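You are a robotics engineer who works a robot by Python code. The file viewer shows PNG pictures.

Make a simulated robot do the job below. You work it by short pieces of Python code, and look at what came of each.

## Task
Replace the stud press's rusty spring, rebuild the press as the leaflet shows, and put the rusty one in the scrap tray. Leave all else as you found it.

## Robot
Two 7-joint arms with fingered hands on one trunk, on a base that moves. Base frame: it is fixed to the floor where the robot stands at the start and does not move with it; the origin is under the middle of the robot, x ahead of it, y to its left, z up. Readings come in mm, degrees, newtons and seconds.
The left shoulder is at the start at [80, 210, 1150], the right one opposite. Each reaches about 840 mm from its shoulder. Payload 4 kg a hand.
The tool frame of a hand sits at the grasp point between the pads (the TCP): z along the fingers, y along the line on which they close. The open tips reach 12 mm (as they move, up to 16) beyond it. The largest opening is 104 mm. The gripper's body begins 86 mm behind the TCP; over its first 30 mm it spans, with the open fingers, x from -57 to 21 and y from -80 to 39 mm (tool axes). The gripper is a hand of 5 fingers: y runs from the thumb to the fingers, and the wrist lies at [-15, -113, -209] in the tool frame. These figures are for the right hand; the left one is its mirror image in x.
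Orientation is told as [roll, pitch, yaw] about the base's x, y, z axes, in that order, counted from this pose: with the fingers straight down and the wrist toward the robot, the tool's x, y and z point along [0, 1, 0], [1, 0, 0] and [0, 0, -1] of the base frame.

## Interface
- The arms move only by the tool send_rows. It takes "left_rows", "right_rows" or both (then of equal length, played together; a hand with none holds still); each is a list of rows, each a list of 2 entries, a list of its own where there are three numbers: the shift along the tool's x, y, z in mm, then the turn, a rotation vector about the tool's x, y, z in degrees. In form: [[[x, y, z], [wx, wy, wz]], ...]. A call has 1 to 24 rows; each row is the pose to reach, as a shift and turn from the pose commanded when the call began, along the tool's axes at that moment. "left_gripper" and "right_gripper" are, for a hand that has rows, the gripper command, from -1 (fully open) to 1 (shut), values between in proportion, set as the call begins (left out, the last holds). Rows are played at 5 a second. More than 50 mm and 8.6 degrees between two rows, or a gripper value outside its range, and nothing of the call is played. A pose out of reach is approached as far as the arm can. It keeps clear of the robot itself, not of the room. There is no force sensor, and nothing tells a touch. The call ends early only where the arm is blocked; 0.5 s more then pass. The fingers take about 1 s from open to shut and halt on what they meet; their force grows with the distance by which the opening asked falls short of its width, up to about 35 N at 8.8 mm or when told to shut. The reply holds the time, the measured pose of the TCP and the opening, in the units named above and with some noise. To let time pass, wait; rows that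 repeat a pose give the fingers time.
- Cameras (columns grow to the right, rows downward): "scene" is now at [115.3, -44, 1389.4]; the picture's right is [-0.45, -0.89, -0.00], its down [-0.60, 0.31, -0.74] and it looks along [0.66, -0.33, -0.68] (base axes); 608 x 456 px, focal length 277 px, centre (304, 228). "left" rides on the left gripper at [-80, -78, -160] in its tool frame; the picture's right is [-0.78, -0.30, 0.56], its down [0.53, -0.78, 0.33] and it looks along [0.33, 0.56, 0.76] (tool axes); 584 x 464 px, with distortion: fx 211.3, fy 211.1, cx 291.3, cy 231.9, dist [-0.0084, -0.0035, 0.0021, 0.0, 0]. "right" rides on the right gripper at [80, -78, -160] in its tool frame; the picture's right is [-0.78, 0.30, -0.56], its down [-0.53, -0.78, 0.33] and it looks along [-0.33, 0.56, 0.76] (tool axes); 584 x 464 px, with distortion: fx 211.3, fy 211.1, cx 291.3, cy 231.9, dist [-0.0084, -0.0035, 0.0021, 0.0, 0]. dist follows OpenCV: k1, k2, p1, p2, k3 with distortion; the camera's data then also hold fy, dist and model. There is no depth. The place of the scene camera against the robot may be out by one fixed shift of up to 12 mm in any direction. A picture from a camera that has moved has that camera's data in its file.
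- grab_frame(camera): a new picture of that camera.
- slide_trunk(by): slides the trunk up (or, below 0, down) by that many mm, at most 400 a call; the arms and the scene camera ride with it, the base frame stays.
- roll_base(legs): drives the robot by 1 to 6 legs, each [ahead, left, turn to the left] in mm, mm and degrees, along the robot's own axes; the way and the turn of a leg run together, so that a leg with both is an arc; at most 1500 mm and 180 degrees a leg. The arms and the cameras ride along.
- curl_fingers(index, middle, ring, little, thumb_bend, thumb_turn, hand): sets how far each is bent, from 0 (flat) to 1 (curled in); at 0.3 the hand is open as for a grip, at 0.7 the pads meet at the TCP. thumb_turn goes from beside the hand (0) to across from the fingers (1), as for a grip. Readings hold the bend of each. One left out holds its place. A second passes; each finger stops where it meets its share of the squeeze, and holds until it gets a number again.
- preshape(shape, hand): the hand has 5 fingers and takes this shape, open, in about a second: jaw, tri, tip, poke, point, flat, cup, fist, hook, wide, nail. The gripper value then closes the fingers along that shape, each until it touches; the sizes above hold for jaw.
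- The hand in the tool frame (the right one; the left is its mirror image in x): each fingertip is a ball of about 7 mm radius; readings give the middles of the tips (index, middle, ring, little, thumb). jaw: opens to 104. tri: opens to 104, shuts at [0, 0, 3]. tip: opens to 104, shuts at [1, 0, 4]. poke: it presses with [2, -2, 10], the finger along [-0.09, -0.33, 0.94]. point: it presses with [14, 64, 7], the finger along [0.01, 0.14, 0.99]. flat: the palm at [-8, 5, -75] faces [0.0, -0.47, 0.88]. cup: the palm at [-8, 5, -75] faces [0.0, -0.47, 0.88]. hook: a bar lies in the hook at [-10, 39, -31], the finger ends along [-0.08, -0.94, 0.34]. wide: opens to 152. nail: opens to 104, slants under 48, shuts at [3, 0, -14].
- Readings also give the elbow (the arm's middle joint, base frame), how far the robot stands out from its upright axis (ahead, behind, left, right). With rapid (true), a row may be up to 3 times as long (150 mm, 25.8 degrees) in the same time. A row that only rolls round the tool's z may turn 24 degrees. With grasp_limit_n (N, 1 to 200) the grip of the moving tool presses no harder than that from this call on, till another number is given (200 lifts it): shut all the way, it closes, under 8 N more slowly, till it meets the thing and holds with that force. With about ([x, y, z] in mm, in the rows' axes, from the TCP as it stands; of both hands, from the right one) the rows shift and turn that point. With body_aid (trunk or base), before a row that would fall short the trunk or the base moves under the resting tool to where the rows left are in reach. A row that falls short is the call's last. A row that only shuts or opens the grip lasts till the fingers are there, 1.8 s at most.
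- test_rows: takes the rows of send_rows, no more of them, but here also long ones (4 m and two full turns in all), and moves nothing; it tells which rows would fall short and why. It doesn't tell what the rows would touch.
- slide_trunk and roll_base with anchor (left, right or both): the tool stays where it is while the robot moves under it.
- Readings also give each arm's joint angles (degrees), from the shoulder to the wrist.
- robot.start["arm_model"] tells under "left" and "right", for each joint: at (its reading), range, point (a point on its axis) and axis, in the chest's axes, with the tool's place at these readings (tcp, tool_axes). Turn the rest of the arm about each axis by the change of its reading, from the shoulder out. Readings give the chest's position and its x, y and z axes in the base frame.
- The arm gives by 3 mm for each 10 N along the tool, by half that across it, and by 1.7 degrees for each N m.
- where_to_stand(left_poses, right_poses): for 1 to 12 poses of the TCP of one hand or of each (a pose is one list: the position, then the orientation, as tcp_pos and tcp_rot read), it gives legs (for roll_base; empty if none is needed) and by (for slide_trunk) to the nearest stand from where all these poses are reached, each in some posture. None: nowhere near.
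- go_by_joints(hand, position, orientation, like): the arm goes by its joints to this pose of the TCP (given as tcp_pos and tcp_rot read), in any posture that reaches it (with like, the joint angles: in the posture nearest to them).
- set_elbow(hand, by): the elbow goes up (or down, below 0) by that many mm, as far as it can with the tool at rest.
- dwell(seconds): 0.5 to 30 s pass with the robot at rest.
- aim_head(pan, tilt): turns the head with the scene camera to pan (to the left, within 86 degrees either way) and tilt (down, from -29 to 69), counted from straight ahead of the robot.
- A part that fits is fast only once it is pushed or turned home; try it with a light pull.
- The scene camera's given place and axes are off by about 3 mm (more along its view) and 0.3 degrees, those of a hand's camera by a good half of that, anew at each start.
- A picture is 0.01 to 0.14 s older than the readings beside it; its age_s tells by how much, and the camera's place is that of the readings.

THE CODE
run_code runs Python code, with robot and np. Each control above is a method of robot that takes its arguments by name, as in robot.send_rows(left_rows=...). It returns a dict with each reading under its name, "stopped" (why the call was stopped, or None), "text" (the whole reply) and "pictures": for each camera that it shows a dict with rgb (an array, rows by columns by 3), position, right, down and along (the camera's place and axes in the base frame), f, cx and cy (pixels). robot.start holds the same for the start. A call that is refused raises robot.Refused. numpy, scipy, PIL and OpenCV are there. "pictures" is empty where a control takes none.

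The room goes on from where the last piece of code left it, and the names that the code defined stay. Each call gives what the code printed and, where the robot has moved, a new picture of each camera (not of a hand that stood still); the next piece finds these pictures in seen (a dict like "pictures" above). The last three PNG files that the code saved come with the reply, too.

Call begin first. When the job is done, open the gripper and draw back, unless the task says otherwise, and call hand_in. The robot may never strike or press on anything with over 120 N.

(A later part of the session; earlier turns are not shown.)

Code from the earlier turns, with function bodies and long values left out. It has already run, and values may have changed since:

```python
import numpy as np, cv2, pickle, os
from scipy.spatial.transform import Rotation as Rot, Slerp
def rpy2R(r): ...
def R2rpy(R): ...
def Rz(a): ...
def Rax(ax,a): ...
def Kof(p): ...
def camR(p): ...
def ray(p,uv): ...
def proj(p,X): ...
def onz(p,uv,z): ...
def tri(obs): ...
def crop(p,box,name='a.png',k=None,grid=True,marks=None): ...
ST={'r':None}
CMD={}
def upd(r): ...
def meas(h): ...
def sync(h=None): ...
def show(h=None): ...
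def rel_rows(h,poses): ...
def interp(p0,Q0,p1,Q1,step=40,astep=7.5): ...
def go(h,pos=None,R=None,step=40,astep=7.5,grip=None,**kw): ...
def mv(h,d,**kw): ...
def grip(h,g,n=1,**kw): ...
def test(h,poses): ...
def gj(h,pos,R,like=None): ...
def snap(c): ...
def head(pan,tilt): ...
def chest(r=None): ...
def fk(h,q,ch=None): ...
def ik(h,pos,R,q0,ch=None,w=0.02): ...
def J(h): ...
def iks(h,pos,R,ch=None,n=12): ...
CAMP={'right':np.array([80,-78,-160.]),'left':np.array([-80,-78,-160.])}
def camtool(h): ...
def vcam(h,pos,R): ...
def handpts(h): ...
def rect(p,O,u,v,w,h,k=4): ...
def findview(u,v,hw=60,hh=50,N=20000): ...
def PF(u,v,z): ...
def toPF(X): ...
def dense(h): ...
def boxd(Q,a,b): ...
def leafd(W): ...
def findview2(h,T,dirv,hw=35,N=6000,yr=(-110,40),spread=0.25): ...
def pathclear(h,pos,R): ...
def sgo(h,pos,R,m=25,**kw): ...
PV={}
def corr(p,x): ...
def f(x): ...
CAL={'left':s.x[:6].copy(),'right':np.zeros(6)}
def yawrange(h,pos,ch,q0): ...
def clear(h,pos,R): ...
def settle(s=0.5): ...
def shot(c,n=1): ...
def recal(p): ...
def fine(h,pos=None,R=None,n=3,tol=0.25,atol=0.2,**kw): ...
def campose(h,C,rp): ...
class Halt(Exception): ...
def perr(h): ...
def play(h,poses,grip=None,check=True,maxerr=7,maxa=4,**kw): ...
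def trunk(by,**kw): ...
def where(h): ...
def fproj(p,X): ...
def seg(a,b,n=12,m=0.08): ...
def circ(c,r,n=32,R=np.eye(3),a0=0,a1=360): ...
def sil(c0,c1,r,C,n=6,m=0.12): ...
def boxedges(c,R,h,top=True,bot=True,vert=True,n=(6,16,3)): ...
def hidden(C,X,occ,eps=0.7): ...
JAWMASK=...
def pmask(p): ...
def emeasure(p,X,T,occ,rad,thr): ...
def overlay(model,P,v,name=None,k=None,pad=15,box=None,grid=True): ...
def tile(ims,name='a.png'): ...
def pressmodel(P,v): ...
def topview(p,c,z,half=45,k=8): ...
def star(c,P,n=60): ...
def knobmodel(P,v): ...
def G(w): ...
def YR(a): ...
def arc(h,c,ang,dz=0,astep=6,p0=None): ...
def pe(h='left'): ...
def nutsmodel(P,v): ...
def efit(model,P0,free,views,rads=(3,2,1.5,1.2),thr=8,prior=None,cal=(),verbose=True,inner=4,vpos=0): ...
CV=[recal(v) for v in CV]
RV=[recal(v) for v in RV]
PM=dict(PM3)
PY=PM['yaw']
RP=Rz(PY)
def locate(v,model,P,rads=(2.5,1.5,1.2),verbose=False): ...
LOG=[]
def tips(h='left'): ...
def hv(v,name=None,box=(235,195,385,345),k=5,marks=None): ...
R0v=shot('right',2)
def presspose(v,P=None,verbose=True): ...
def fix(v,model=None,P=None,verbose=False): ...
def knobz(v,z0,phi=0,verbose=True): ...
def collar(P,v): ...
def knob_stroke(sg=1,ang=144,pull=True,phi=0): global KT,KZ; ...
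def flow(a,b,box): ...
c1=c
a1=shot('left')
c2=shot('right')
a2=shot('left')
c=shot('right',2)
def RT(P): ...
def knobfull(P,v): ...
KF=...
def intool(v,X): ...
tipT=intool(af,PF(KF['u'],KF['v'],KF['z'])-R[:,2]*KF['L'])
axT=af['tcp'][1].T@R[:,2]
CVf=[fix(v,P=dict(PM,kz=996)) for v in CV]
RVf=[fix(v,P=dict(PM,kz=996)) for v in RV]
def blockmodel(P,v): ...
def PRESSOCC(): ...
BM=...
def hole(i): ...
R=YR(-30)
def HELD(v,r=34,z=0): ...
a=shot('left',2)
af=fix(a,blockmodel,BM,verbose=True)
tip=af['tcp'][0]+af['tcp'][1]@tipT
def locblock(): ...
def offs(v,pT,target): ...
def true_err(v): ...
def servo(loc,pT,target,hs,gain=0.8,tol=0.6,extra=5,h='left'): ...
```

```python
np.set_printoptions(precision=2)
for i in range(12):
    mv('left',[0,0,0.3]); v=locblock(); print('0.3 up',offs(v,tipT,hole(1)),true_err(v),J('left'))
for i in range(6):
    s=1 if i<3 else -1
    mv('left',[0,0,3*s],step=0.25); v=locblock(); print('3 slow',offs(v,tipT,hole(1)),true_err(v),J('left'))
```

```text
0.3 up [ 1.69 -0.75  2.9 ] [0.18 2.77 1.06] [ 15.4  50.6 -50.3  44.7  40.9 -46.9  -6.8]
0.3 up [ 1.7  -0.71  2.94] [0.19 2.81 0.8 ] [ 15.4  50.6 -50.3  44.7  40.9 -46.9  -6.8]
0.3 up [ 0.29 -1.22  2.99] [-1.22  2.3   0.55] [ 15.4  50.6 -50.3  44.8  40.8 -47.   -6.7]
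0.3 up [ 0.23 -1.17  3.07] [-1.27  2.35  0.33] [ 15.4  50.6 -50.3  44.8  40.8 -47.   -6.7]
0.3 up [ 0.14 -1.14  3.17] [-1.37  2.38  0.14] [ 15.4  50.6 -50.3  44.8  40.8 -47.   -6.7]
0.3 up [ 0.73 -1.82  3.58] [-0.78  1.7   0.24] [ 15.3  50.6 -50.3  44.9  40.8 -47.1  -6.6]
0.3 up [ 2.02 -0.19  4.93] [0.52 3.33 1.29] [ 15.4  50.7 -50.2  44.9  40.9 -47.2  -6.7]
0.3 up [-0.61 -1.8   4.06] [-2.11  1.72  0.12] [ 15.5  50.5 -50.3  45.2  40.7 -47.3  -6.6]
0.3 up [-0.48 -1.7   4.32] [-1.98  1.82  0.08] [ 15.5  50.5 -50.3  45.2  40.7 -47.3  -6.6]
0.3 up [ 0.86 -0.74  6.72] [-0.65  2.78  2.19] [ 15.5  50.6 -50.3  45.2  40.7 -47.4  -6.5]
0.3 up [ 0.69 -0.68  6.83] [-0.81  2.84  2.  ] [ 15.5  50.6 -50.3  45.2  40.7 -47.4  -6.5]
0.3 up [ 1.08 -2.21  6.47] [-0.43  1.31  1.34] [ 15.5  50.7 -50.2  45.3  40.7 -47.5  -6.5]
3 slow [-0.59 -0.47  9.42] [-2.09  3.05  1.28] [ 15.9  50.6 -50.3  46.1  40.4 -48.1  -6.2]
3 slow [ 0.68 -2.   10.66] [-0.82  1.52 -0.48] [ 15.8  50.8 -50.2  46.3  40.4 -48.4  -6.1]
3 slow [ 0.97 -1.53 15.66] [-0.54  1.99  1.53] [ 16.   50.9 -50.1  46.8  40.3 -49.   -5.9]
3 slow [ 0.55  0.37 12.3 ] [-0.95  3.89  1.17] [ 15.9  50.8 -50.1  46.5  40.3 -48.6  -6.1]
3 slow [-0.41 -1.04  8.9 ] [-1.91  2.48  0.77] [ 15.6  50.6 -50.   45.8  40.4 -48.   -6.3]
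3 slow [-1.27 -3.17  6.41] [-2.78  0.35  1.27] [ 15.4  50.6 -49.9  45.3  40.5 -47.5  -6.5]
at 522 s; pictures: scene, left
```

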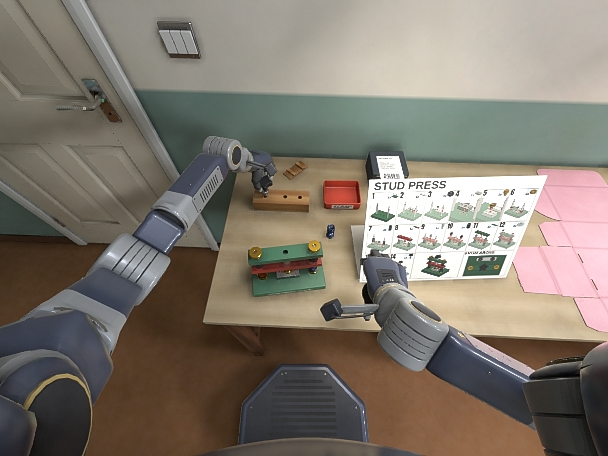

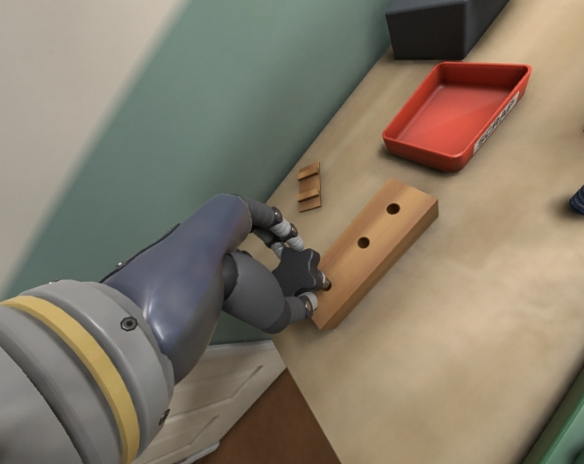

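```python
D=[];
for v in LOG+CV+[a,a1,a2]:
    q=dict(v); q.update(v['raw']); M=camR(q); Rt=M@camtool('left').T
    D.append(np.r_[Rt.T@(q['position']-v['tcp'][0]),np.degrees(Rot.from_matrix(v['tcp'][1].T@Rt).as_rotvec())])
D=np.array(D); print(D[:8]); print(D.mean(0),D.std(0))
cmd=np.cumsum([(0,0,0),(1,0,0),(1,0,0),(1,0,0),(-1,0,0),(-1,0,0),(-1,0,0),(0,1,0),(0,1,0),(0,-1,0),(0,-1,0),(0,0,-1),(0,0,-1),(0,0,-1),(0,0,1),(0,0,1),(0,0,1),(0,0,-10),(0,0,10),(0,0,-10),(0,0,10),(.5,0,0),(.5,0,0),(-.5,0,0),(-.5,0,0)],axis=0)
for v,cm in zip(LOG,cmd):
    vf=fix(v,P=dict(PM,kz=996)); M=camR(vf); Rt=M@camtool('left').T
    print(cm, toPF(vf['position']-Rt@CAMP['left'])-cm-[0,0,1050], toPF(v['position']-Rt@CAMP['left'])-cm-[0,0,1050])
```

```text
[[ -79.49  -77.38 -158.85   -0.28   -0.06    0.05]
 [ -80.48  -76.11 -158.56   -0.29   -0.13    0.13]
 [ -80.09  -75.99 -158.76   -0.28   -0.13    0.06]
 [ -81.07  -77.16 -159.93   -0.27   -0.14    0.09]
 [ -81.71  -77.86 -160.49   -0.32   -0.14    0.17]
 [ -81.88  -77.53 -159.8    -0.31   -0.2     0.08]
 [ -81.46  -78.61 -159.62   -0.31   -0.19    0.08]
 [ -81.5   -77.77 -160.05   -0.24   -0.09    0.18]]
[ -80.69  -77.31 -159.44   -0.23   -0.08    0.12] [0.73 0.9  0.92 0.07 0.08 0.08]
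[0. 0. 0.] [-0.53 -0.27  0.42] [-0.53  0.01  0.48]
[1. 0. 0.] [-1.11  0.47 -0.33] [-0.7   0.04 -0.3 ]
[2. 0. 0.] [-1.07  0.12  0.3 ] [-1.28 -0.46  0.3 ]
[3. 0. 0.] [-0.88 -0.32  0.73] [-1.72 -0.54  1.16]
[2. 0. 0.] [-0.9  -0.33  0.28] [-1.56 -0.9   1.62]
[1. 0. 0.] [-1.49  0.44  0.29] [-3.47  0.84  0.43]
[0. 0. 0.] [-0.32  0.21  0.76] [-2.38  0.56  0.94]
[0. 1. 0.] [-1.31 -0.13  1.27] [-1.91 -0.56  1.98]
[0. 2. 0.] [-0.68  0.28  1.69] [-1.11 -0.64  2.16]
[0. 1. 0.] [-1.11  0.04  1.12] [-1.06 -1.03  2.51]
[0. 0. 0.] [-0.91 -0.36  0.77] [-0.52 -0.78  1.72]
[ 0.  0. -1.] [-0.7   0.03  0.53] [-0.83  0.72  0.69]
[ 0.  0. -2.] [-1.51 -0.04  0.1 ] [-1.48  0.6   0.37]
[ 0.  0. -3.] [-1.47 -0.29  0.64] [-1.52  0.3   0.86]
[ 0.  0. -2.] [-1.29  0.5   0.23] [-1.26  1.07  0.38]
[ 0.  0. -1.] [-1.15  0.02 -0.07] [-0.67 -0.23 -0.56]
[0. 0. 0.] [-0.98 -0.02  0.6 ] [-0.84 -0.77  0.96]
[  0.   0. -10.] [-1.23  0.37  0.51] [-2.22 -0.29  0.87]
[0. 0. 0.] [-1.08  1.01  0.79] [-0.77 -0.19  2.38]
[  0.   0. -10.] [-0.89  0.12  0.35] [-1.05 -0.77 -0.1 ]
[0. 0. 0.] [-1.39 -0.39  0.18] [-2.69 -0.89  0.17]
[0.5 0.  0. ] [-1.91 -0.38  0.1 ] [-3.13 -0.87  0.04]
[1. 0. 0.] [-1.38  0.41  0.89] [-1.21 -0.71  0.77]
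[0.5 0.  0. ] [-0.89  0.4   0.85] [-0.71 -0.73  0.67]
[0. 0. 0.] [-1.33  0.4   1.25] [-1.35 -1.17  1.96]
at 522 s; pictures: none, as the robot has not moved
```

```python
def mount(vs):
    Rs=[];ps=[]
    for v in vs:
        q=dict(v); q.update(v['raw']); Rs.append(v['tcp'][1].T@camR(q)); ps.append(v['tcp'][1].T@(q['position']-v['tcp'][0]))
    m=Rot.from_matrix(Rs).mean(); print(np.mean(ps,0),np.std(ps,0),np.degrees((m.inv()*Rot.from_matrix(Rs)).as_rotvec()).std(0)); return m.as_matrix()
MT={'left':mount(LOG+CV),'right':mount(RV+[c,c1,c2,R0v])}
lib9=r'''
def fuse(v):
    v=dict(v); h=v['cam']
    if 'orig' not in v: v['orig']=(dict(v['raw']),v['tcp'])
    raw,(p,Q)=v['orig']; Qc=camR(raw)@MT[h].T
    Qf=Q@Rot.from_rotvec(0.35*Rot.from_matrix(Q.T@Qc).as_rotvec()).as_matrix()
    pf=(p+raw['position']-Qf@CAMP[h])/2; M=Qf@MT[h]
    v['tcp']=(pf,Qf); v['raw']=dict(position=pf+Qf@CAMP[h],right=M[:,0],down=M[:,1],along=M[:,2]); return recal(v)
def shot(c,n=1):
    ps=[robot.grab_frame(camera=c)['pictures'][c] for i in range(n)]
    p=dict(ps[-1]); p['rgb']=np.clip(np.mean([q['rgb'] for q in ps],axis=0)+.5,0,255).astype('u1')
    p['raw']={k:p[k] for k in('position','right','down','along')}; p['cam']=c
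    if c=='scene': return recal(p)
    p['tcp']=meas(c); return fuse(p)
def camtool(h): return MT[h]
'''
open('lib9.py','w').write(lib9); exec(lib9)
CV=[fuse(v) for v in CV]; RV=[fuse(v) for v in RV]; LOG=[fuse(v) for v in LOG]
free=[k for k in PM if k not in('kz','vpos','vsd','mad','n')]
P4=efit(pressmodel,dict(PM,kz=996),free,CV+RV+LOG[::8],rads=(1.5,1.5,1.2,1.2),cal=('left','right'),prior={k:3 for k in free},vpos=0.45); print(P4['vpos'].T)
```

```text
[ -80.34  -78.16 -159.24] [0.72 0.81 0.96] [0.09 0.06 0.07]
[  80.68  -78.45 -160.78] [0.65 0.69 0.79] [0.04 0.05 0.07]
n [209, 207, 210, 229, 184, 257, 232, 179, 242, 212, 236, 263, 205, 204, 209, 207] mad 0.16 x=613.62(0.21) y=-402.53(0.20) yaw=-13.09(0.07) g0=934.27(0.61) g1=949.97(0.61) r0=882.22(0.61) r1=898.41(0.61) bw=35.73(0.07) bl=179.53(0.24) bu=11.91(0.06) bz=823.77(0.63) BW=129.34(0.19) BL=198.68(0.29) dz=839.92(0.62) dw=36.02(0.14) dl=61.98(0.21) fu=54.03(0.11) fz=833.81(0.70) fw=22.05(0.20) fl=103.48(0.24) cs=69.91(0.09) nz=966.77(0.61) nr=14.24(0.02) hr=4.63(0.02) sr=12.15(0.05) fs=32.00(0.09) fnz=846.28(0.66) fnr=12.64(0.06) pr=11.03(0.06)
[0.51, -0.47, -0.42, -0.17, 0.03, 0.07, -0.07, 2.1, -1.03, 0.03, -0.05, 0.0] [0.41, 0.32, 0.57, 0.04, 0.03, 0.05, 0.54, 0.43, 0.64, 0.06, 0.04, 0.05]
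[[ 0.08 -0.33 -0.22 -0.6   0.22 -0.2   0.18  0.35  0.06  0.21  0.26 -0.57  0.27  0.18 -0.09  0.21]
 [-0.04  0.23 -0.11  0.05 -0.03 -0.05  0.49 -0.52 -0.03 -0.02  0.16  0.05 -0.67  0.32 -0.22  0.39]
 [-0.88  0.24  0.27 -0.31  0.06  0.68  0.11 -0.33 -0.31 -0.15  0.42 -0.01  0.02  0.12  0.06  0.  ]]
at 522 s; pictures: none, as the robot has not moved
```

```python
CAL.update(P4.pop('cal')); PM={k:P4[k] for k in free}; PM['kz']=951; PC=np.array([PM['x'],PM['y'],0]); PY=PM['yaw']; RP=Rz(PY)
CV=[fuse(v) for v in CV]; RV=[fuse(v) for v in RV]
CVf=[fix(v,P=dict(PM,kz=996)) for v in CV]; RVf=[fix(v,P=dict(PM,kz=996)) for v in RV]
BM=efit(blockmodel,BM,'u v z a w l o s1 s2 s3 rs1 rs2 rs3'.split(),[CVf[i] for i in(0,1,3,4,6)]+RVf[1:3],rads=(2,1.5,1.2))
def locblock():
    settle(); a=shot('left'); a['mask']=[JAWMASK['left'],HELD(a,32,5)]; return fix(a,blockmodel,BM)
# knob in hand: this picture, with the earlier two-view depth and tilt as prior
cf=fix(fuse(c),P=dict(PM,kz=1030))
v=locblock(); v['mask']=[JAWMASK['left']]
top0=v['tcp'][0]+v['tcp'][1]@(tipT+axT*KF['L']); u0=toPF(top0)
K2=efit(knobfull,dict(KF,u=u0[0],v=u0[1],z=u0[2],phi=-27.5,tu=0,tv=0),['u','v','z','phi','tu','tv'],[v],rads=(3,2,1.5,1.2),prior=dict(z=0.7,tu=1,tv=1))
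tipT2=intool(v,PF(K2['u'],K2['v'],K2['z'])-RT(K2)[:,2]*K2['L']); print(tipT,tipT2)
overlay(knobfull,K2,v,'a.png',k=9)
tipT=tipT2
v,e=servo(locblock,tipT,hole(1),[4,2],tol=0.4,extra=3)
```

```text
n [105, 103, 64, 59, 111, 98, 107] mad 0.13 u=255.31(0.14) v=-4.08(0.08) z=843.68(0.14) a=-9.83(0.06) w=55.73(0.17) l=179.77(0.15) o=0.32(0.11) s1=51.79(0.14) s2=-12.19(0.12) s3=-60.12(0.13) rs1=6.11(0.09) rs2=6.08(0.08) rs3=6.00(0.09)
n [69] mad 0.23 u=265.48(0.29) v=44.49(0.11) z=912.89(0.43) phi=-29.20(0.34) tu=0.15(0.22) tv=0.89(0.19)
[ 0.64 -1.38 59.04] [ 0.07 -1.63 59.95]
  servo [-0.74 -0.13  3.88] true-cmd [-1.93  1.16  0.47]
  servo [1.11 0.34 2.71] true-cmd [-0.71  1.53  1.18]
  servo [-0.06 -0.04  1.33] true-cmd [-0.96  1.41  0.23]
at 527 s; pictures: scene, left, a.png
```

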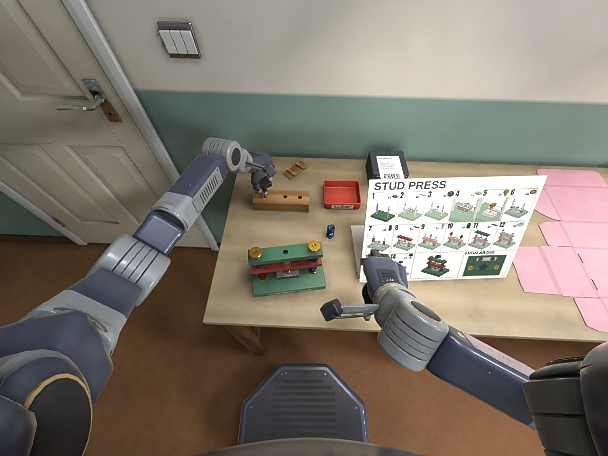

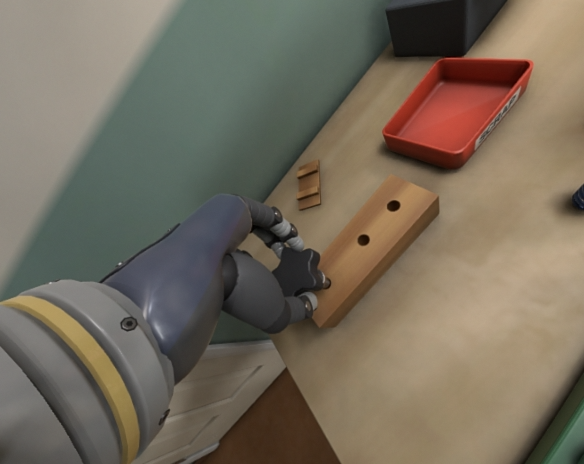

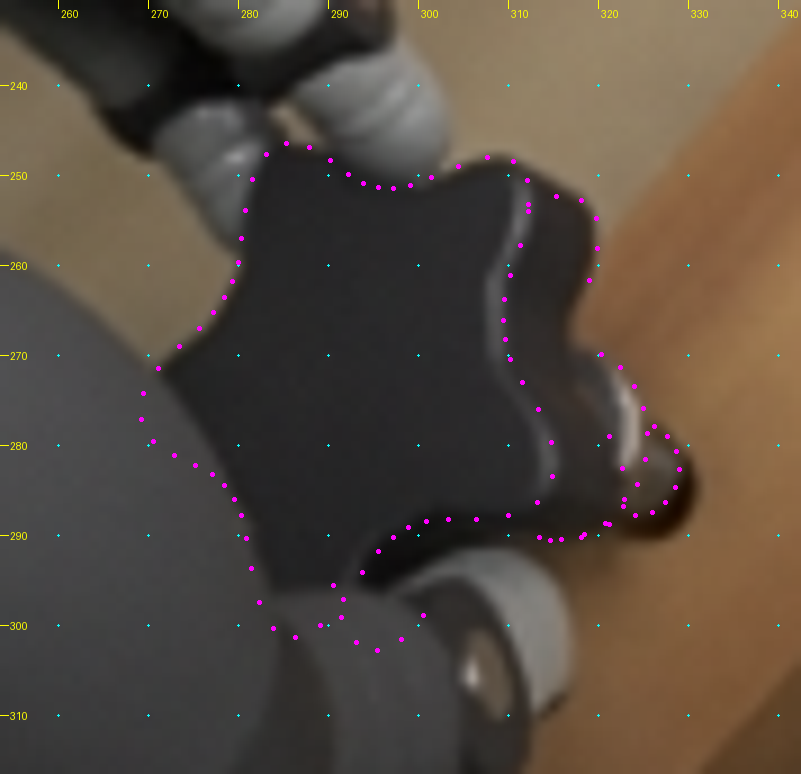

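```python
def descend(loc,pT,target,steps,lim=1.6,h='left',base=None):
    v=loc(); b=true_err(v)[2] if base is None else base
    for s in steps:
        mv(h,[0,0,-s],step=1.5); v=loc(); e=offs(v,pT,target); lag=true_err(v)[2]-b; print('  down',e,'lag %.1f'%lag,'te',true_err(v)[:2],'w',ST['r'][h+'_grip_width'])
        if lag>lim: break
    return v,e,lag
v,e,lag=descend(locblock,tipT,hole(1),[3,3,4,4,4,2,1.5,1.5],base=0.6)
hv(v,'a.png',box=(250,220,370,340),k=7)
```

```text
down [-0.46 -0.53 -1.24] lag 0.1 te [-1.4   0.96] w 36.6
  down [-0.11 -0.72 -3.43] lag 0.9 te [-0.96  0.71] w 36.6
  down [-0.14 -0.7  -9.04] lag -0.7 te [-1.03  0.75] w 36.3
  down [  0.09  -1.08 -12.93] lag -0.6 te [-0.82  0.39] w 36.3
  down [  0.83  -0.64 -17.54] lag -1.2 te [-0.08  0.84] w 36.3
  down [ -0.06  -0.71 -18.67] lag -0.4 te [-0.96  0.75] w 36.2
  down [  0.2    0.11 -19.78] lag 0.0 te [-0.73  1.58] w 36.2
  down [  0.2   -0.3  -20.17] lag 1.1 te [-0.92  1.19] w 36.2
at 537 s; pictures: scene, left, a.png
```

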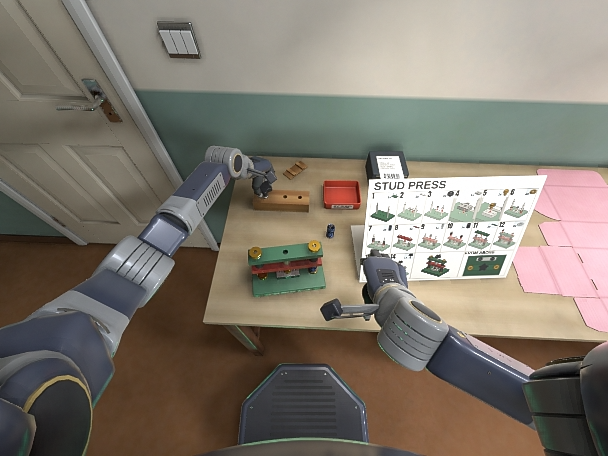

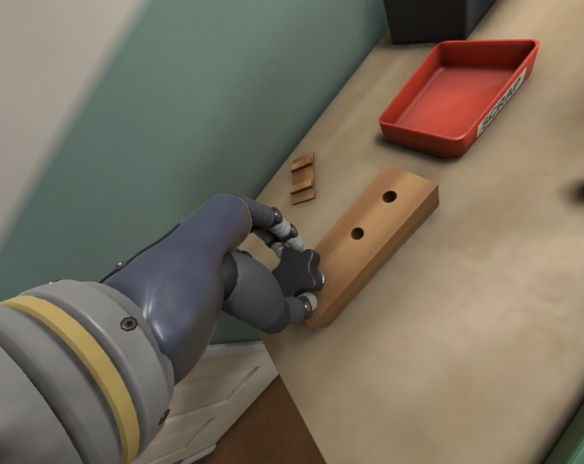

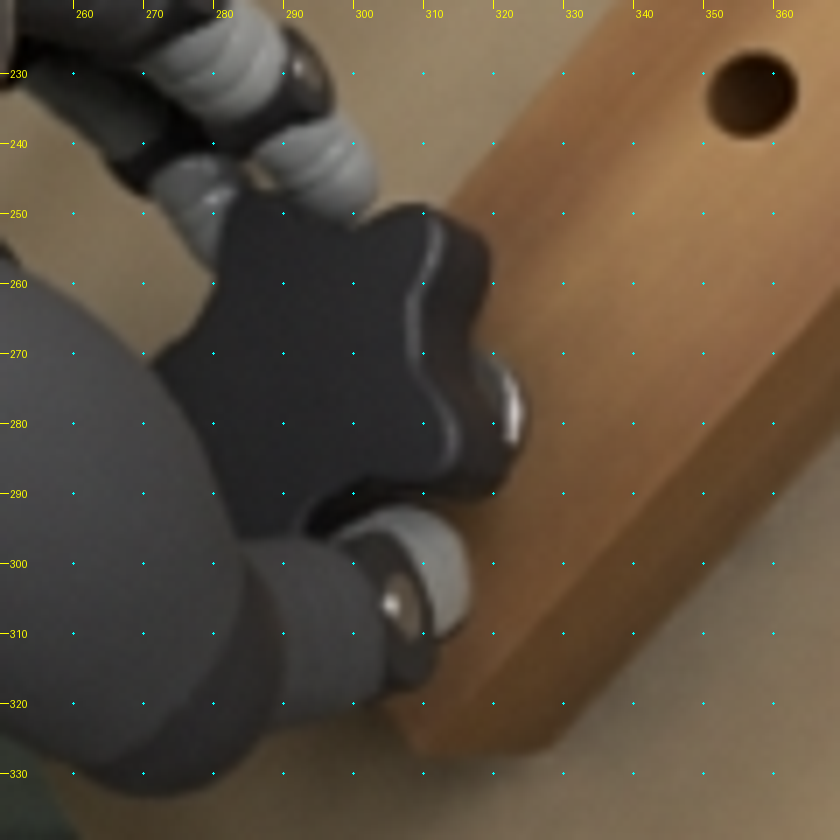

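```python
PARK={'knob':dict(cmd=CMD['left'],true=v['tcp'])}
grip('left',G(68),n=2); mv('left',[0,0,40],step=15); settle(); a=shot('left')
go('left',PF(200,60,1030),YR(-50)); go('left',PF(0,70,1010),YR(-70),grip=G(52)); settle(); b=shot('left',2); where('left')
PM['kz']=951
bf=fix(b,verbose=True); print(true_err(bf))
tile([hv(a,k=5),hv(b,k=5)])
```

```text
left PF [  -0.49   70.45 1012.6 ] rpy [ -0.3   0.  -82.9] w 51.9 err [-0.49  0.45  2.6 ] [-0.1   0.28  0.19] J [ 56.  27. -66. 111.  52. -90. -35.] elb [-244.  314. 1059.] chz 1332.1
fix [ 0.37 -0.61  0.65] [0.07 0.09 0.18] mad 0.17
[-0.25  0.03  2.71]
at 543 s; pictures: scene, left, a.png
```

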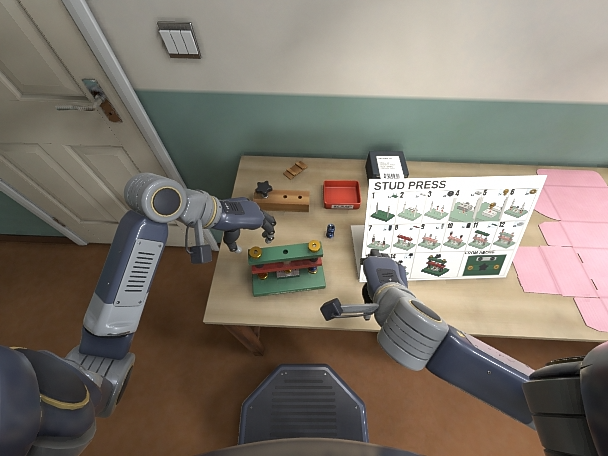

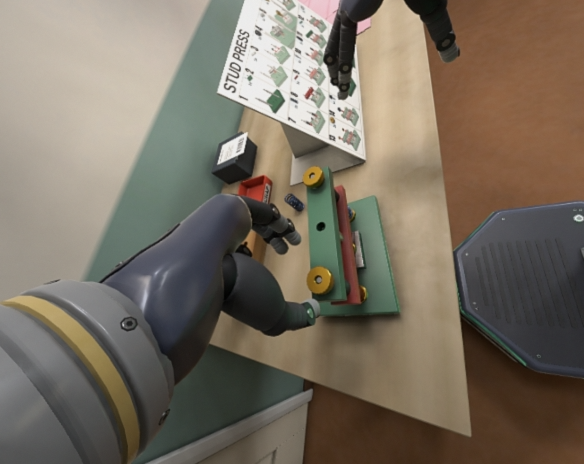

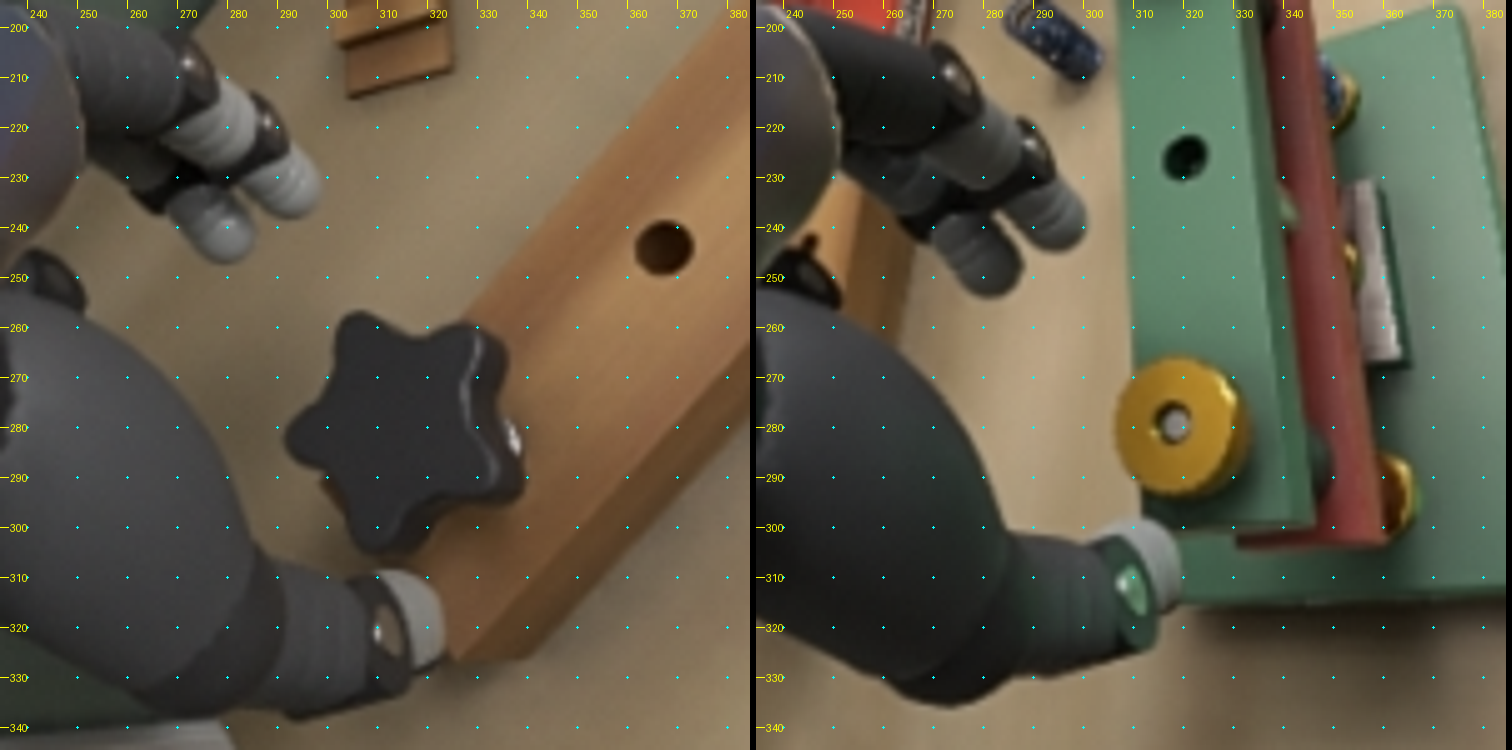

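```python
def rebase(v,g=1.0,h='left'): CMD[h]=(CMD[h][0]+g*(v['tcp'][0]-CMD[h][0]),CMD[h][1])
rebase(bf)
def nutgeo(P,v):
    c=PF(0,70,0); C=v['position']; Z=lambda z:c+[0,0,z]
    E=[circ(Z(P['z1']),P['r1'],28),sil(Z(P['z0']),Z(P['z1']),P['r'],C,4,.25),circ(Z(P['z0']),P['r0'],28),circ(Z(P['zw']),P['rw'],24),circ(Z(950),P['rw'],24)]
    return E,[('cyl',c,P['z0'],P['z1'],P['r0']-.3),('cyl',c,950,P['zw'],P['rw']),('cyl',c,950,960,7)]
pv=dict(PV['frontL']); pv['raw']={k:pv[k] for k in('position','right','down','along')}; pv['cam']='left'; pv=fix(recal(pv),P=dict(PM,kz=996),verbose=True)
NG=efit(nutgeo,dict(z1=966.8,r1=14.3,z0=957,r=15,r0=14.6,zw=952,rw=11),['z1','r1','z0','r','r0','zw','rw'],[CVf[7],CVf[6],RVf[3],pv],rads=(2,1.5,1.2))
tile([overlay(nutgeo,NG,v,k=8,pad=8) for v in(CVf[7],pv,RVf[3])],'a.png'); tile([overlay(nutgeo,NG,v,k=8,pad=8).convert('RGB') if 0 else crop(v,np.r_[fproj(v,PF(0,70,958)[None])[0]-32,fproj(v,PF(0,70,958)[None])[0]+32],None,k=8,grid=False) for v in(CVf[7],pv,RVf[3])],'b.png')
```

```text
fix [0.97 0.21 1.83] [0.1  0.04 0.06] mad 0.19
n [74, 74, 76, 76] mad 0.24 z1=966.82(0.04) r1=14.31(0.05) z0=958.36(0.08) r=14.81(0.05) r0=14.74(0.09) zw=951.48(0.09) rw=10.98(0.08)
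at 543 s; pictures: a.png, b.png
```

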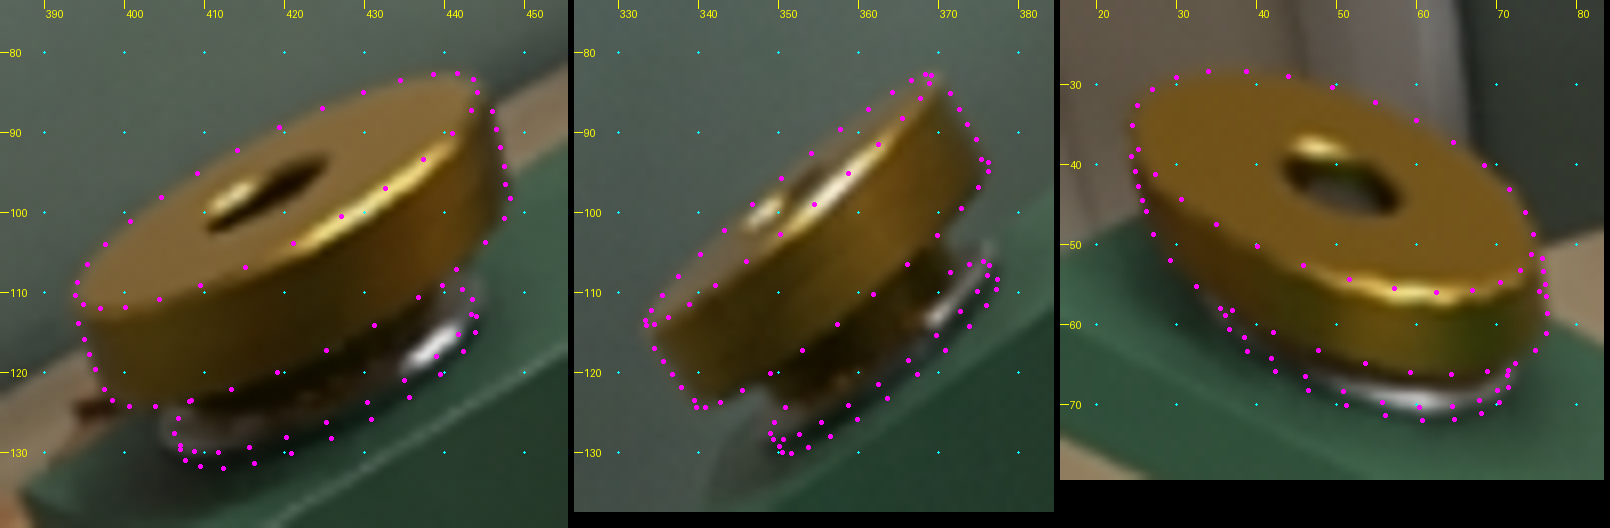

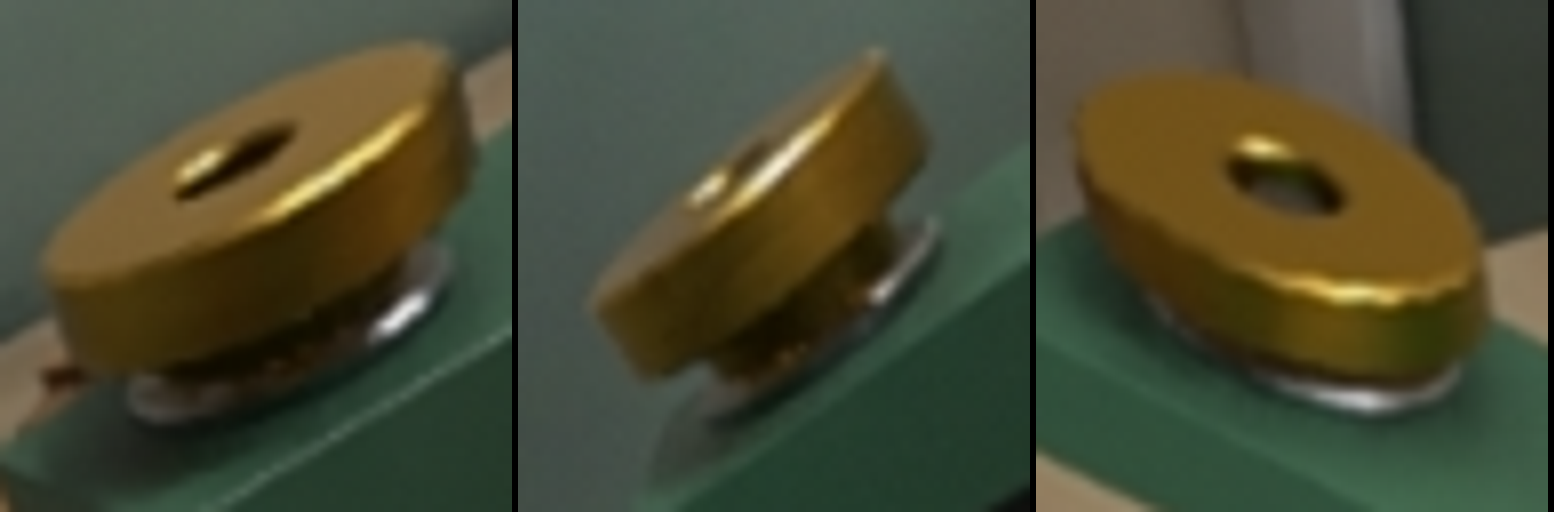

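```python
HAS=dict(green=1,red=1,slL=1,slR=1,punch=1,nutL=0,nutR=1)
def pressmodel(P,v):
    R=Rz(P['yaw']); O=np.array([P['x'],P['y'],0]); F=lambda u,w,z:O+R@np.array([u,w,0])+[0,0,z]; E=[];occ=[]; C=v['position']; H=v.get('has',HAS)
    def bx(c,h,**kw):
        occ.append(('box',F(*c),R,h)); E.append(boxedges(F(*c),R,h,**kw))
    if H['green']: bx((0,0,(P['g0']+P['g1'])/2),(P['bw']/2,P['bl']/2,(P['g1']-P['g0'])/2))
    if H['red']: bx((0,0,(P['r0']+P['r1'])/2),(P['bw']/2,P['bl']/2,(P['r1']-P['r0'])/2))
    bx((P['bu'],0,P['bz']-11),(P['BW']/2,P['BL']/2,11),bot=False,vert=False,n=(12,16,3))
    bx((0,0,P['dz']-8),(P['dw']/2,P['dl']/2,8),bot=False,vert=False,n=(4,8,3))
    bx((P['fu'],0,P['fz']-5),(P['fw']/2,P['fl']/2,5),bot=False,vert=False,n=(3,8,3))
    for s,k in((1,'L'),(-1,'R')):
        c=F(0,s*P['cs'],0); occ+=[('cyl',c,823,P['r0'],11),('cyl',c,823,964,7)]
        if H['green']: occ.append(('cyl',c,P['g1'],P['nz']+(0 if H['nut'+k] else 12),15 if not H['nut'+k] else 9))
        if H['nut'+k]: occ.append(('cyl',c,P['nz']-9,P['nz'],P['nr'])); E+=[circ(c+[0,0,P['nz']],P['nr'],28),circ(c+[0,0,P['nz']],P['hr'],12)]
        if H['sl'+k]: occ.append(('cyl',c,P['r1'],P['g0'],P['sr'])); E+=[sil(c+[0,0,P['r1']],c+[0,0,P['g0']],P['sr'],C),circ(c+[0,0,P['r1']],P['sr'],20)]
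        c=F(P['fu'],s*P['fs'],0); occ.append(('cyl',c,P['fz'],P['fnz'],P['fnr'])); E.append(circ(c+[0,0,P['fnz']],P['fnr'],16))
    c=F(0,0,0); occ.append(('cyl',c,840,848,11))
    if H['punch']: occ.append(('cyl',c,P['r1'],P['g0']-4,P['pr'])); E.append(sil(c+[0,0,P['r1']],c+[0,0,P['g0']-8],P['pr'],C))
    return E,occ+v.get('occ',[])
def FINGERS(h='left'):
    p,Q=meas(h); o=[]
    for t in tips(h)[[0,1,4]]: o.append(('cyl',p+Q@t,-9,90,13,np.eye(3)))
    o.append(('box',p+Q@[15,-10,-130],Q,(50,85,80))); return o
def loc(c='left',r=26,n=1,st=True):
    if st: settle()
    a=shot(c,n); a['has']=dict(HAS)
    if c=='left': a['mask']=[JAWMASK['left'],HELD(a,r,5),[(285,285),(322,285),(325,335),(270,340)],[(250,200),(300,215),(305,260),(260,260)]]
    else: a['occ']=FINGERS()
    return fix(a)
def nutmodel(P,v):
    R=RT(P); c=PF(P['u'],P['v'],P['z']); ax=R[:,2]
    return [circ(c,14.28,32,R),circ(c,4.6,14,R),circ(c-8.45*ax,14.75,28,R),sil(c-8.45*ax,c,14.85,v['position'],3,.3)],[('cyl',c,-8.45,0,14.4,R)]+v.get('occ2',[])
def nutz(v,side,z0,free=('z',),verbose=True):
    v=dict(v); v['mask']=[JAWMASK[v['cam']]]
    Q=efit(nutmodel,dict(u=0,v=70*side,z=z0),list(free),[v],rads=(2.5,1.5,1.2),verbose=False)
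    if verbose: print('  nut',v['cam'],'%.2f %.2f %.2f mad %.2f'%(Q['u'],Q['v'],Q['z'],Q['mad']))
    return Q
col=lambda s,z=0:PF(0,70*s,z)
go('left',col(1,966),step=10); v=loc(); print(true_err(v)); nutz(v,1,966.8); 
grip('left',1,n=2,grasp_limit_n=25); settle(); where('left'); print(tips()[[0,1,4]]); a=loc(); c=loc('right')
play('left',arc('left',col(1),21,dz=0.1,astep=3)); b=loc(); where('left'); print(tips()[[0,1,4]]); c2=loc('right'); nutz(c,1,966.8); nutz(c2,1,967); presspose(shot('right'))
tile([hv(a,box=(260,230,350,330),k=6),hv(b,box=(260,230,350,330),k=6),crop(c2,(0,0,110,110),None,k=5)])
```

```text
[-1.68 -0.22 -0.21]
  nut left 0.00 70.00 967.01 mad 0.31
left PF [ -1.75  70.16 965.8 ] rpy [ -0.3  -0.1 -82.9] w 19.3 err [-1.75  0.16 -0.2 ] [-0.2   0.25  0.19] J [ 62.  19. -70. 106.  46. -86. -44.] elb [-276.  286. 1046.] chz 1332.1
[[ -8.8  15.5   4. ]
 [  9.6  18.1   3.9]
 [ -1.3 -19.3   2.6]]
left PF [ -2.92  67.22 965.4 ] rpy [ -0.6   0.  -62.1] w 19.6 err [-2.92 -2.78 -0.7 ] [-0.39  0.45 -0.01] J [ 67.   5. -72. 113.  26. -84. -32.] elb [-322.  229. 1035.] chz 1331.9
[[ -8.6  14.7   4. ]
 [  9.7  18.1   4.3]
 [  1.  -18.8   2.3]]
  nut right 0.00 70.00 966.88 mad 0.28
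  nut right 0.00 70.00 966.83 mad 0.23
press d(u,v,yaw)=0.67 1.70 0.25 mad 0.17
at 552 s; pictures: scene, left, a.png
```

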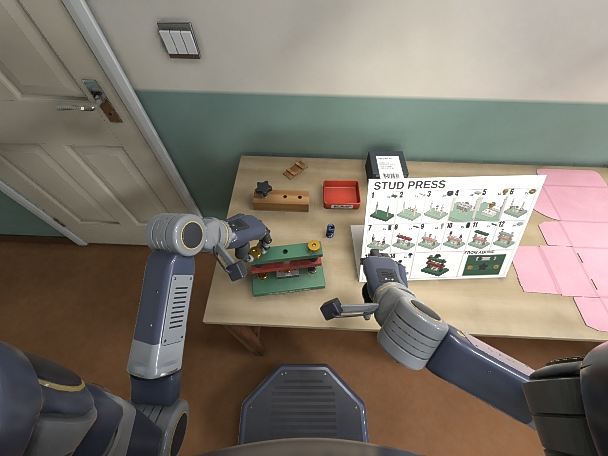

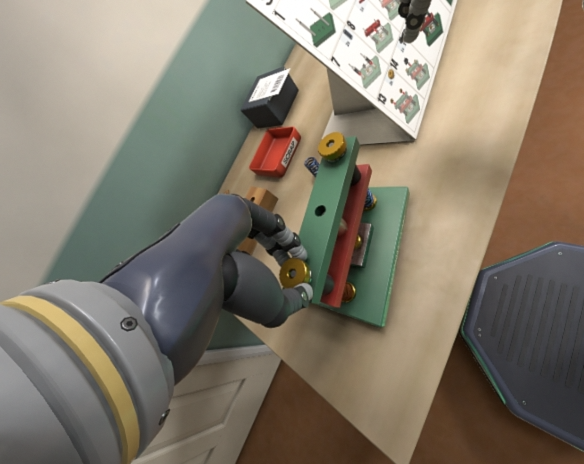

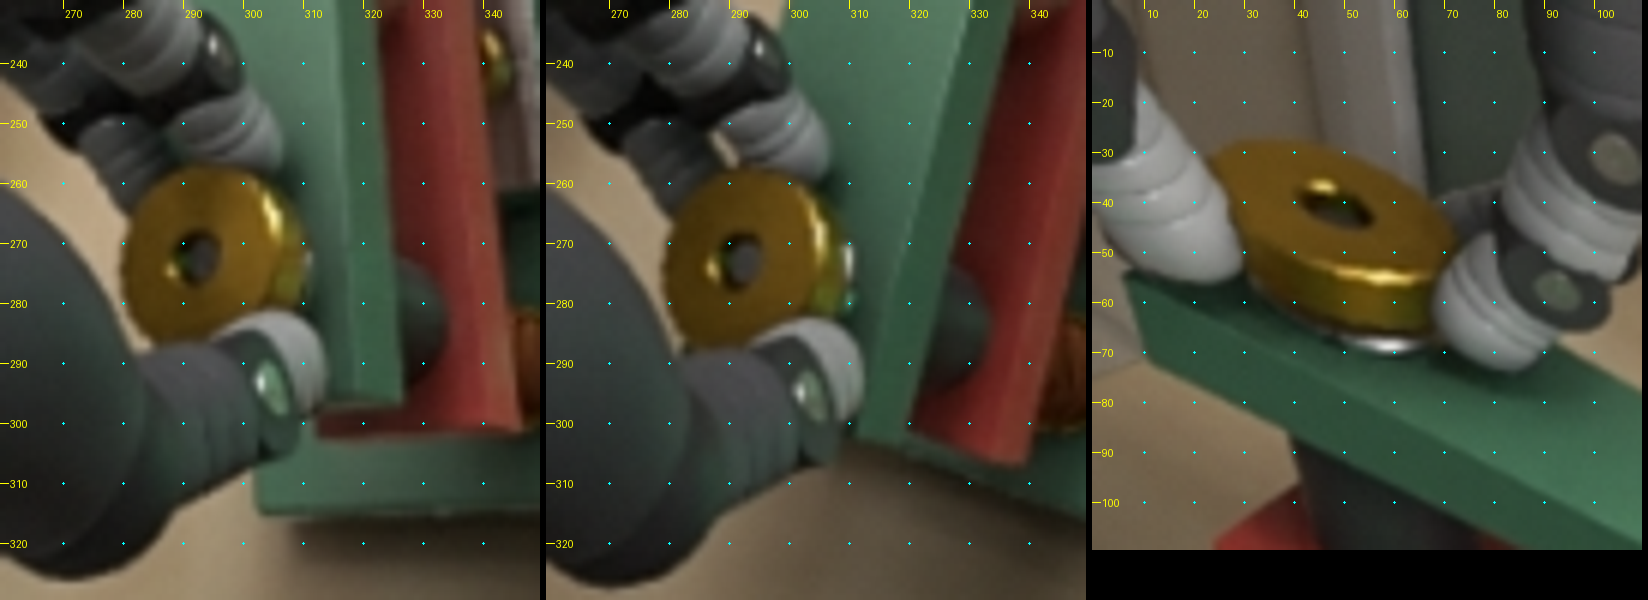

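```python
grip('left',G(50),n=2); v=loc(); print('after release',true_err(v)); mv('left',[0,0,25])
r=upd(robot.set_elbow(hand='left',by=100)); settle(); where('left'); v=loc(); print(true_err(v)); rebase(v)
c3=shot('right',2)
for box,n in(((195,70,245,130),'block'),((240,120,300,180),'tray'),((12,150,60,195),'base L'),((170,205,215,245),'base R'),((100,160,165,200),'die')): print(n,flow(R0v,c3,box),flow(c,c3,box))
```

```text
after release [-0.07 -0.02 -0.49]
left PF [ -1.26  69.35 990.8 ] rpy [ -0.4   0.  -61.9] w 50.3 err [-1.26 -0.65 -0.3 ] [-0.26  0.3   0.19] J [  69.   47. -100.  116.   44.  -64.    6.] elb [-223.  410. 1131.] chz 1332.2
[-0.89 -1.68 -0.68]
block [0.   0.25] [0.25 0.25]
tray [0.   0.25] [0.25 0.25]
base L [0.25 0.5 ] [0.5  0.25]
base R [0.   0.25] [0.25 0.25]
die [0.25 0.25] [0.25 0.25]
at 557 s; pictures: scene, left
```

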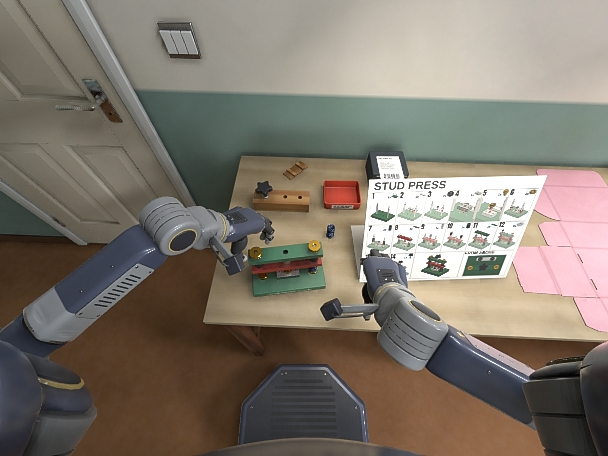

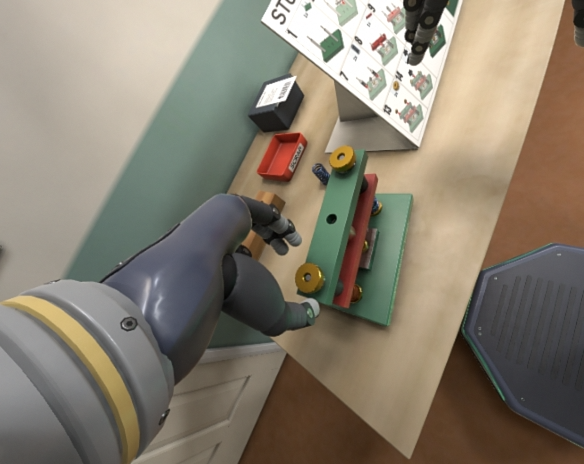

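```python
def yawnow(h='left'): 
    a=R2rpy(CMD[h][1])[2]-PY; return a-360 if a>90 else a
def turn_to(c,a,astep=8):
    d=a-yawnow()
    if abs(d)>0.01: play('left',arc('left',c,d,astep=astep))
NZ={1:966.8,-1:966.8}; NT={1:21,-1:0}; PITCH=2.0
def nut_stroke(s,a0,a1,lim=25,pull=True,press=0):
    c=col(s); z=NZ[s]
    go('left',col(s,z+14),grip=G(48)); turn_to(c,a0); go('left',col(s,z+14),YR(a0))
    v=loc(); rebase(v); 
    go('left',col(s,z-0.8),step=8); v=loc(); e=true_err(v); z0=nutz(v,s,z,verbose=False)['z']; zr=nutz(loc('right',st=False),s,z,verbose=False)['z']
    if np.hypot(*e[:2])>0.9 or abs(e[2])>1: rebase(v,0.8); go('left',col(s,z-0.8))
    grip('left',1,n=2,grasp_limit_n=lim); w=ST['r']['left_grip_width']
    if not 15<w<31: raise Halt('width %.1f'%w)
    ang=a1-a0; play('left',arc('left',c,ang,dz=ang*PITCH/360-press,astep=6)); NT[s]+=ang
    b=loc(); c1=loc('right',st=False); z1=nutz(c1,s,zr+ang*PITCH/360,verbose=False); z1l=nutz(b,s,zr+ang*PITCH/360,verbose=False)
    print('nut %d turned %d: z before L%.2f R%.2f after L%.2f R%.2f(mad %.2f) w %.1f->%.1f'%(s,NT[s],z0,zr,z1l['z'],z1['z'],z1['mad'],w,ST['r']['left_grip_width']),'te',true_err(b),perr('left')[1],'tips',tips()[[0,1,4],:2].ravel(),'J',np.round(J('left')[:3]))
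    NZ[s]=z1['z']
    if pull:
        mv('left',[0,0,2.5]); b2=loc(); z2=nutz(loc('right',st=False),s,z1['z']+0.8,verbose=False)['z']; dh=b2['tcp'][0][2]-b['tcp'][0][2]; print('   pull: nut %.2f hand %.2f'%(z2-z1['z'],dh))
        if z2-z1['z']>0.8 or dh>1.7: return True
        mv('left',[0,0,-2.5])
    grip('left',G(48),n=2); return False
fr=nut_stroke(1,-160,-10); settle(); c=loc('right'); nutz(c,1,NZ[1]); crop(c,(0,0,110,110),'a.png',k=7)
```

```text
Traceback (most recent call last):
  File "code58", line 25, in <module>
    fr=nut_stroke(1,-160,-10); settle(); c=loc('right'); nutz(c,1,NZ[1]); crop(c,(0,0,110,110),'a.png',k=7)
  File "code58", line 12, in nut_stroke
    go('left',col(s,z-0.8),step=8); v=loc(); e=true_err(v); z0=nutz(v,s,z,verbose=False)['z']; zr=nutz(loc('right',st=False),s,z,verbose=False)['z']
    ~~^^^^^^^^^^^^^^^^^^^^^^^^^^^^
Halt: stopped=None err=[-1.97 -1.85 -6.9 ] [-0.02  0.2   0.49]
at 563 s; pictures: scene, left
```

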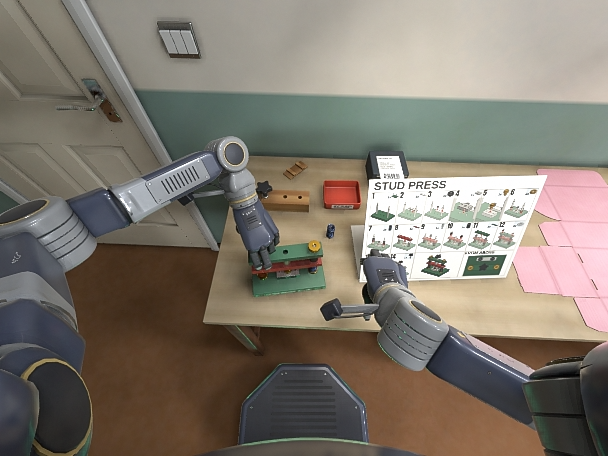

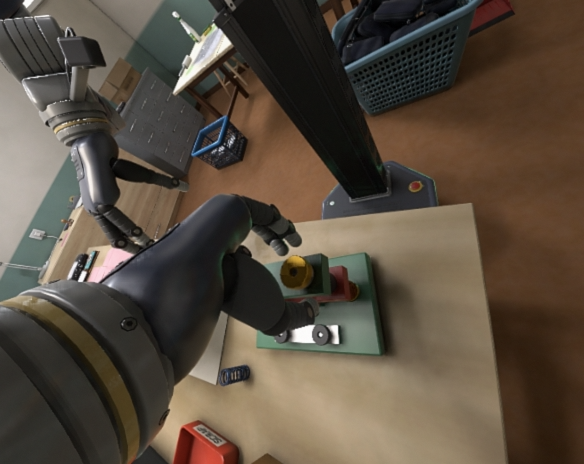

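```python
where('left'); v=loc(); print(v['c'],toPF(v['tcp'][0])); overlay(pressmodel,PM,v,'a.png',k=6); print(efit(pressmodel,PM,[],[dict(v,position=v['position']-v['c'])],vpos=0.6,rads=(1.5,1.2,1.2))['vpos'])
```

```text
left PF [ -1.5   67.75 959.1 ] rpy [   0.    -0.2 -172.6] w 48.8 err [0. 0. 0.] [0. 0. 0.] J [  31.   66.  -92.   71.  103.  -94. -112.] elb [ -71.  335. 1209.] chz 1331.1
[-0.09  0.33  1.2 ] [ -1.6   67.74 960.27]
n [73] mad 0.14 
[[-0.18  0.15  0.74]]
at 563 s; pictures: scene, a.png
```

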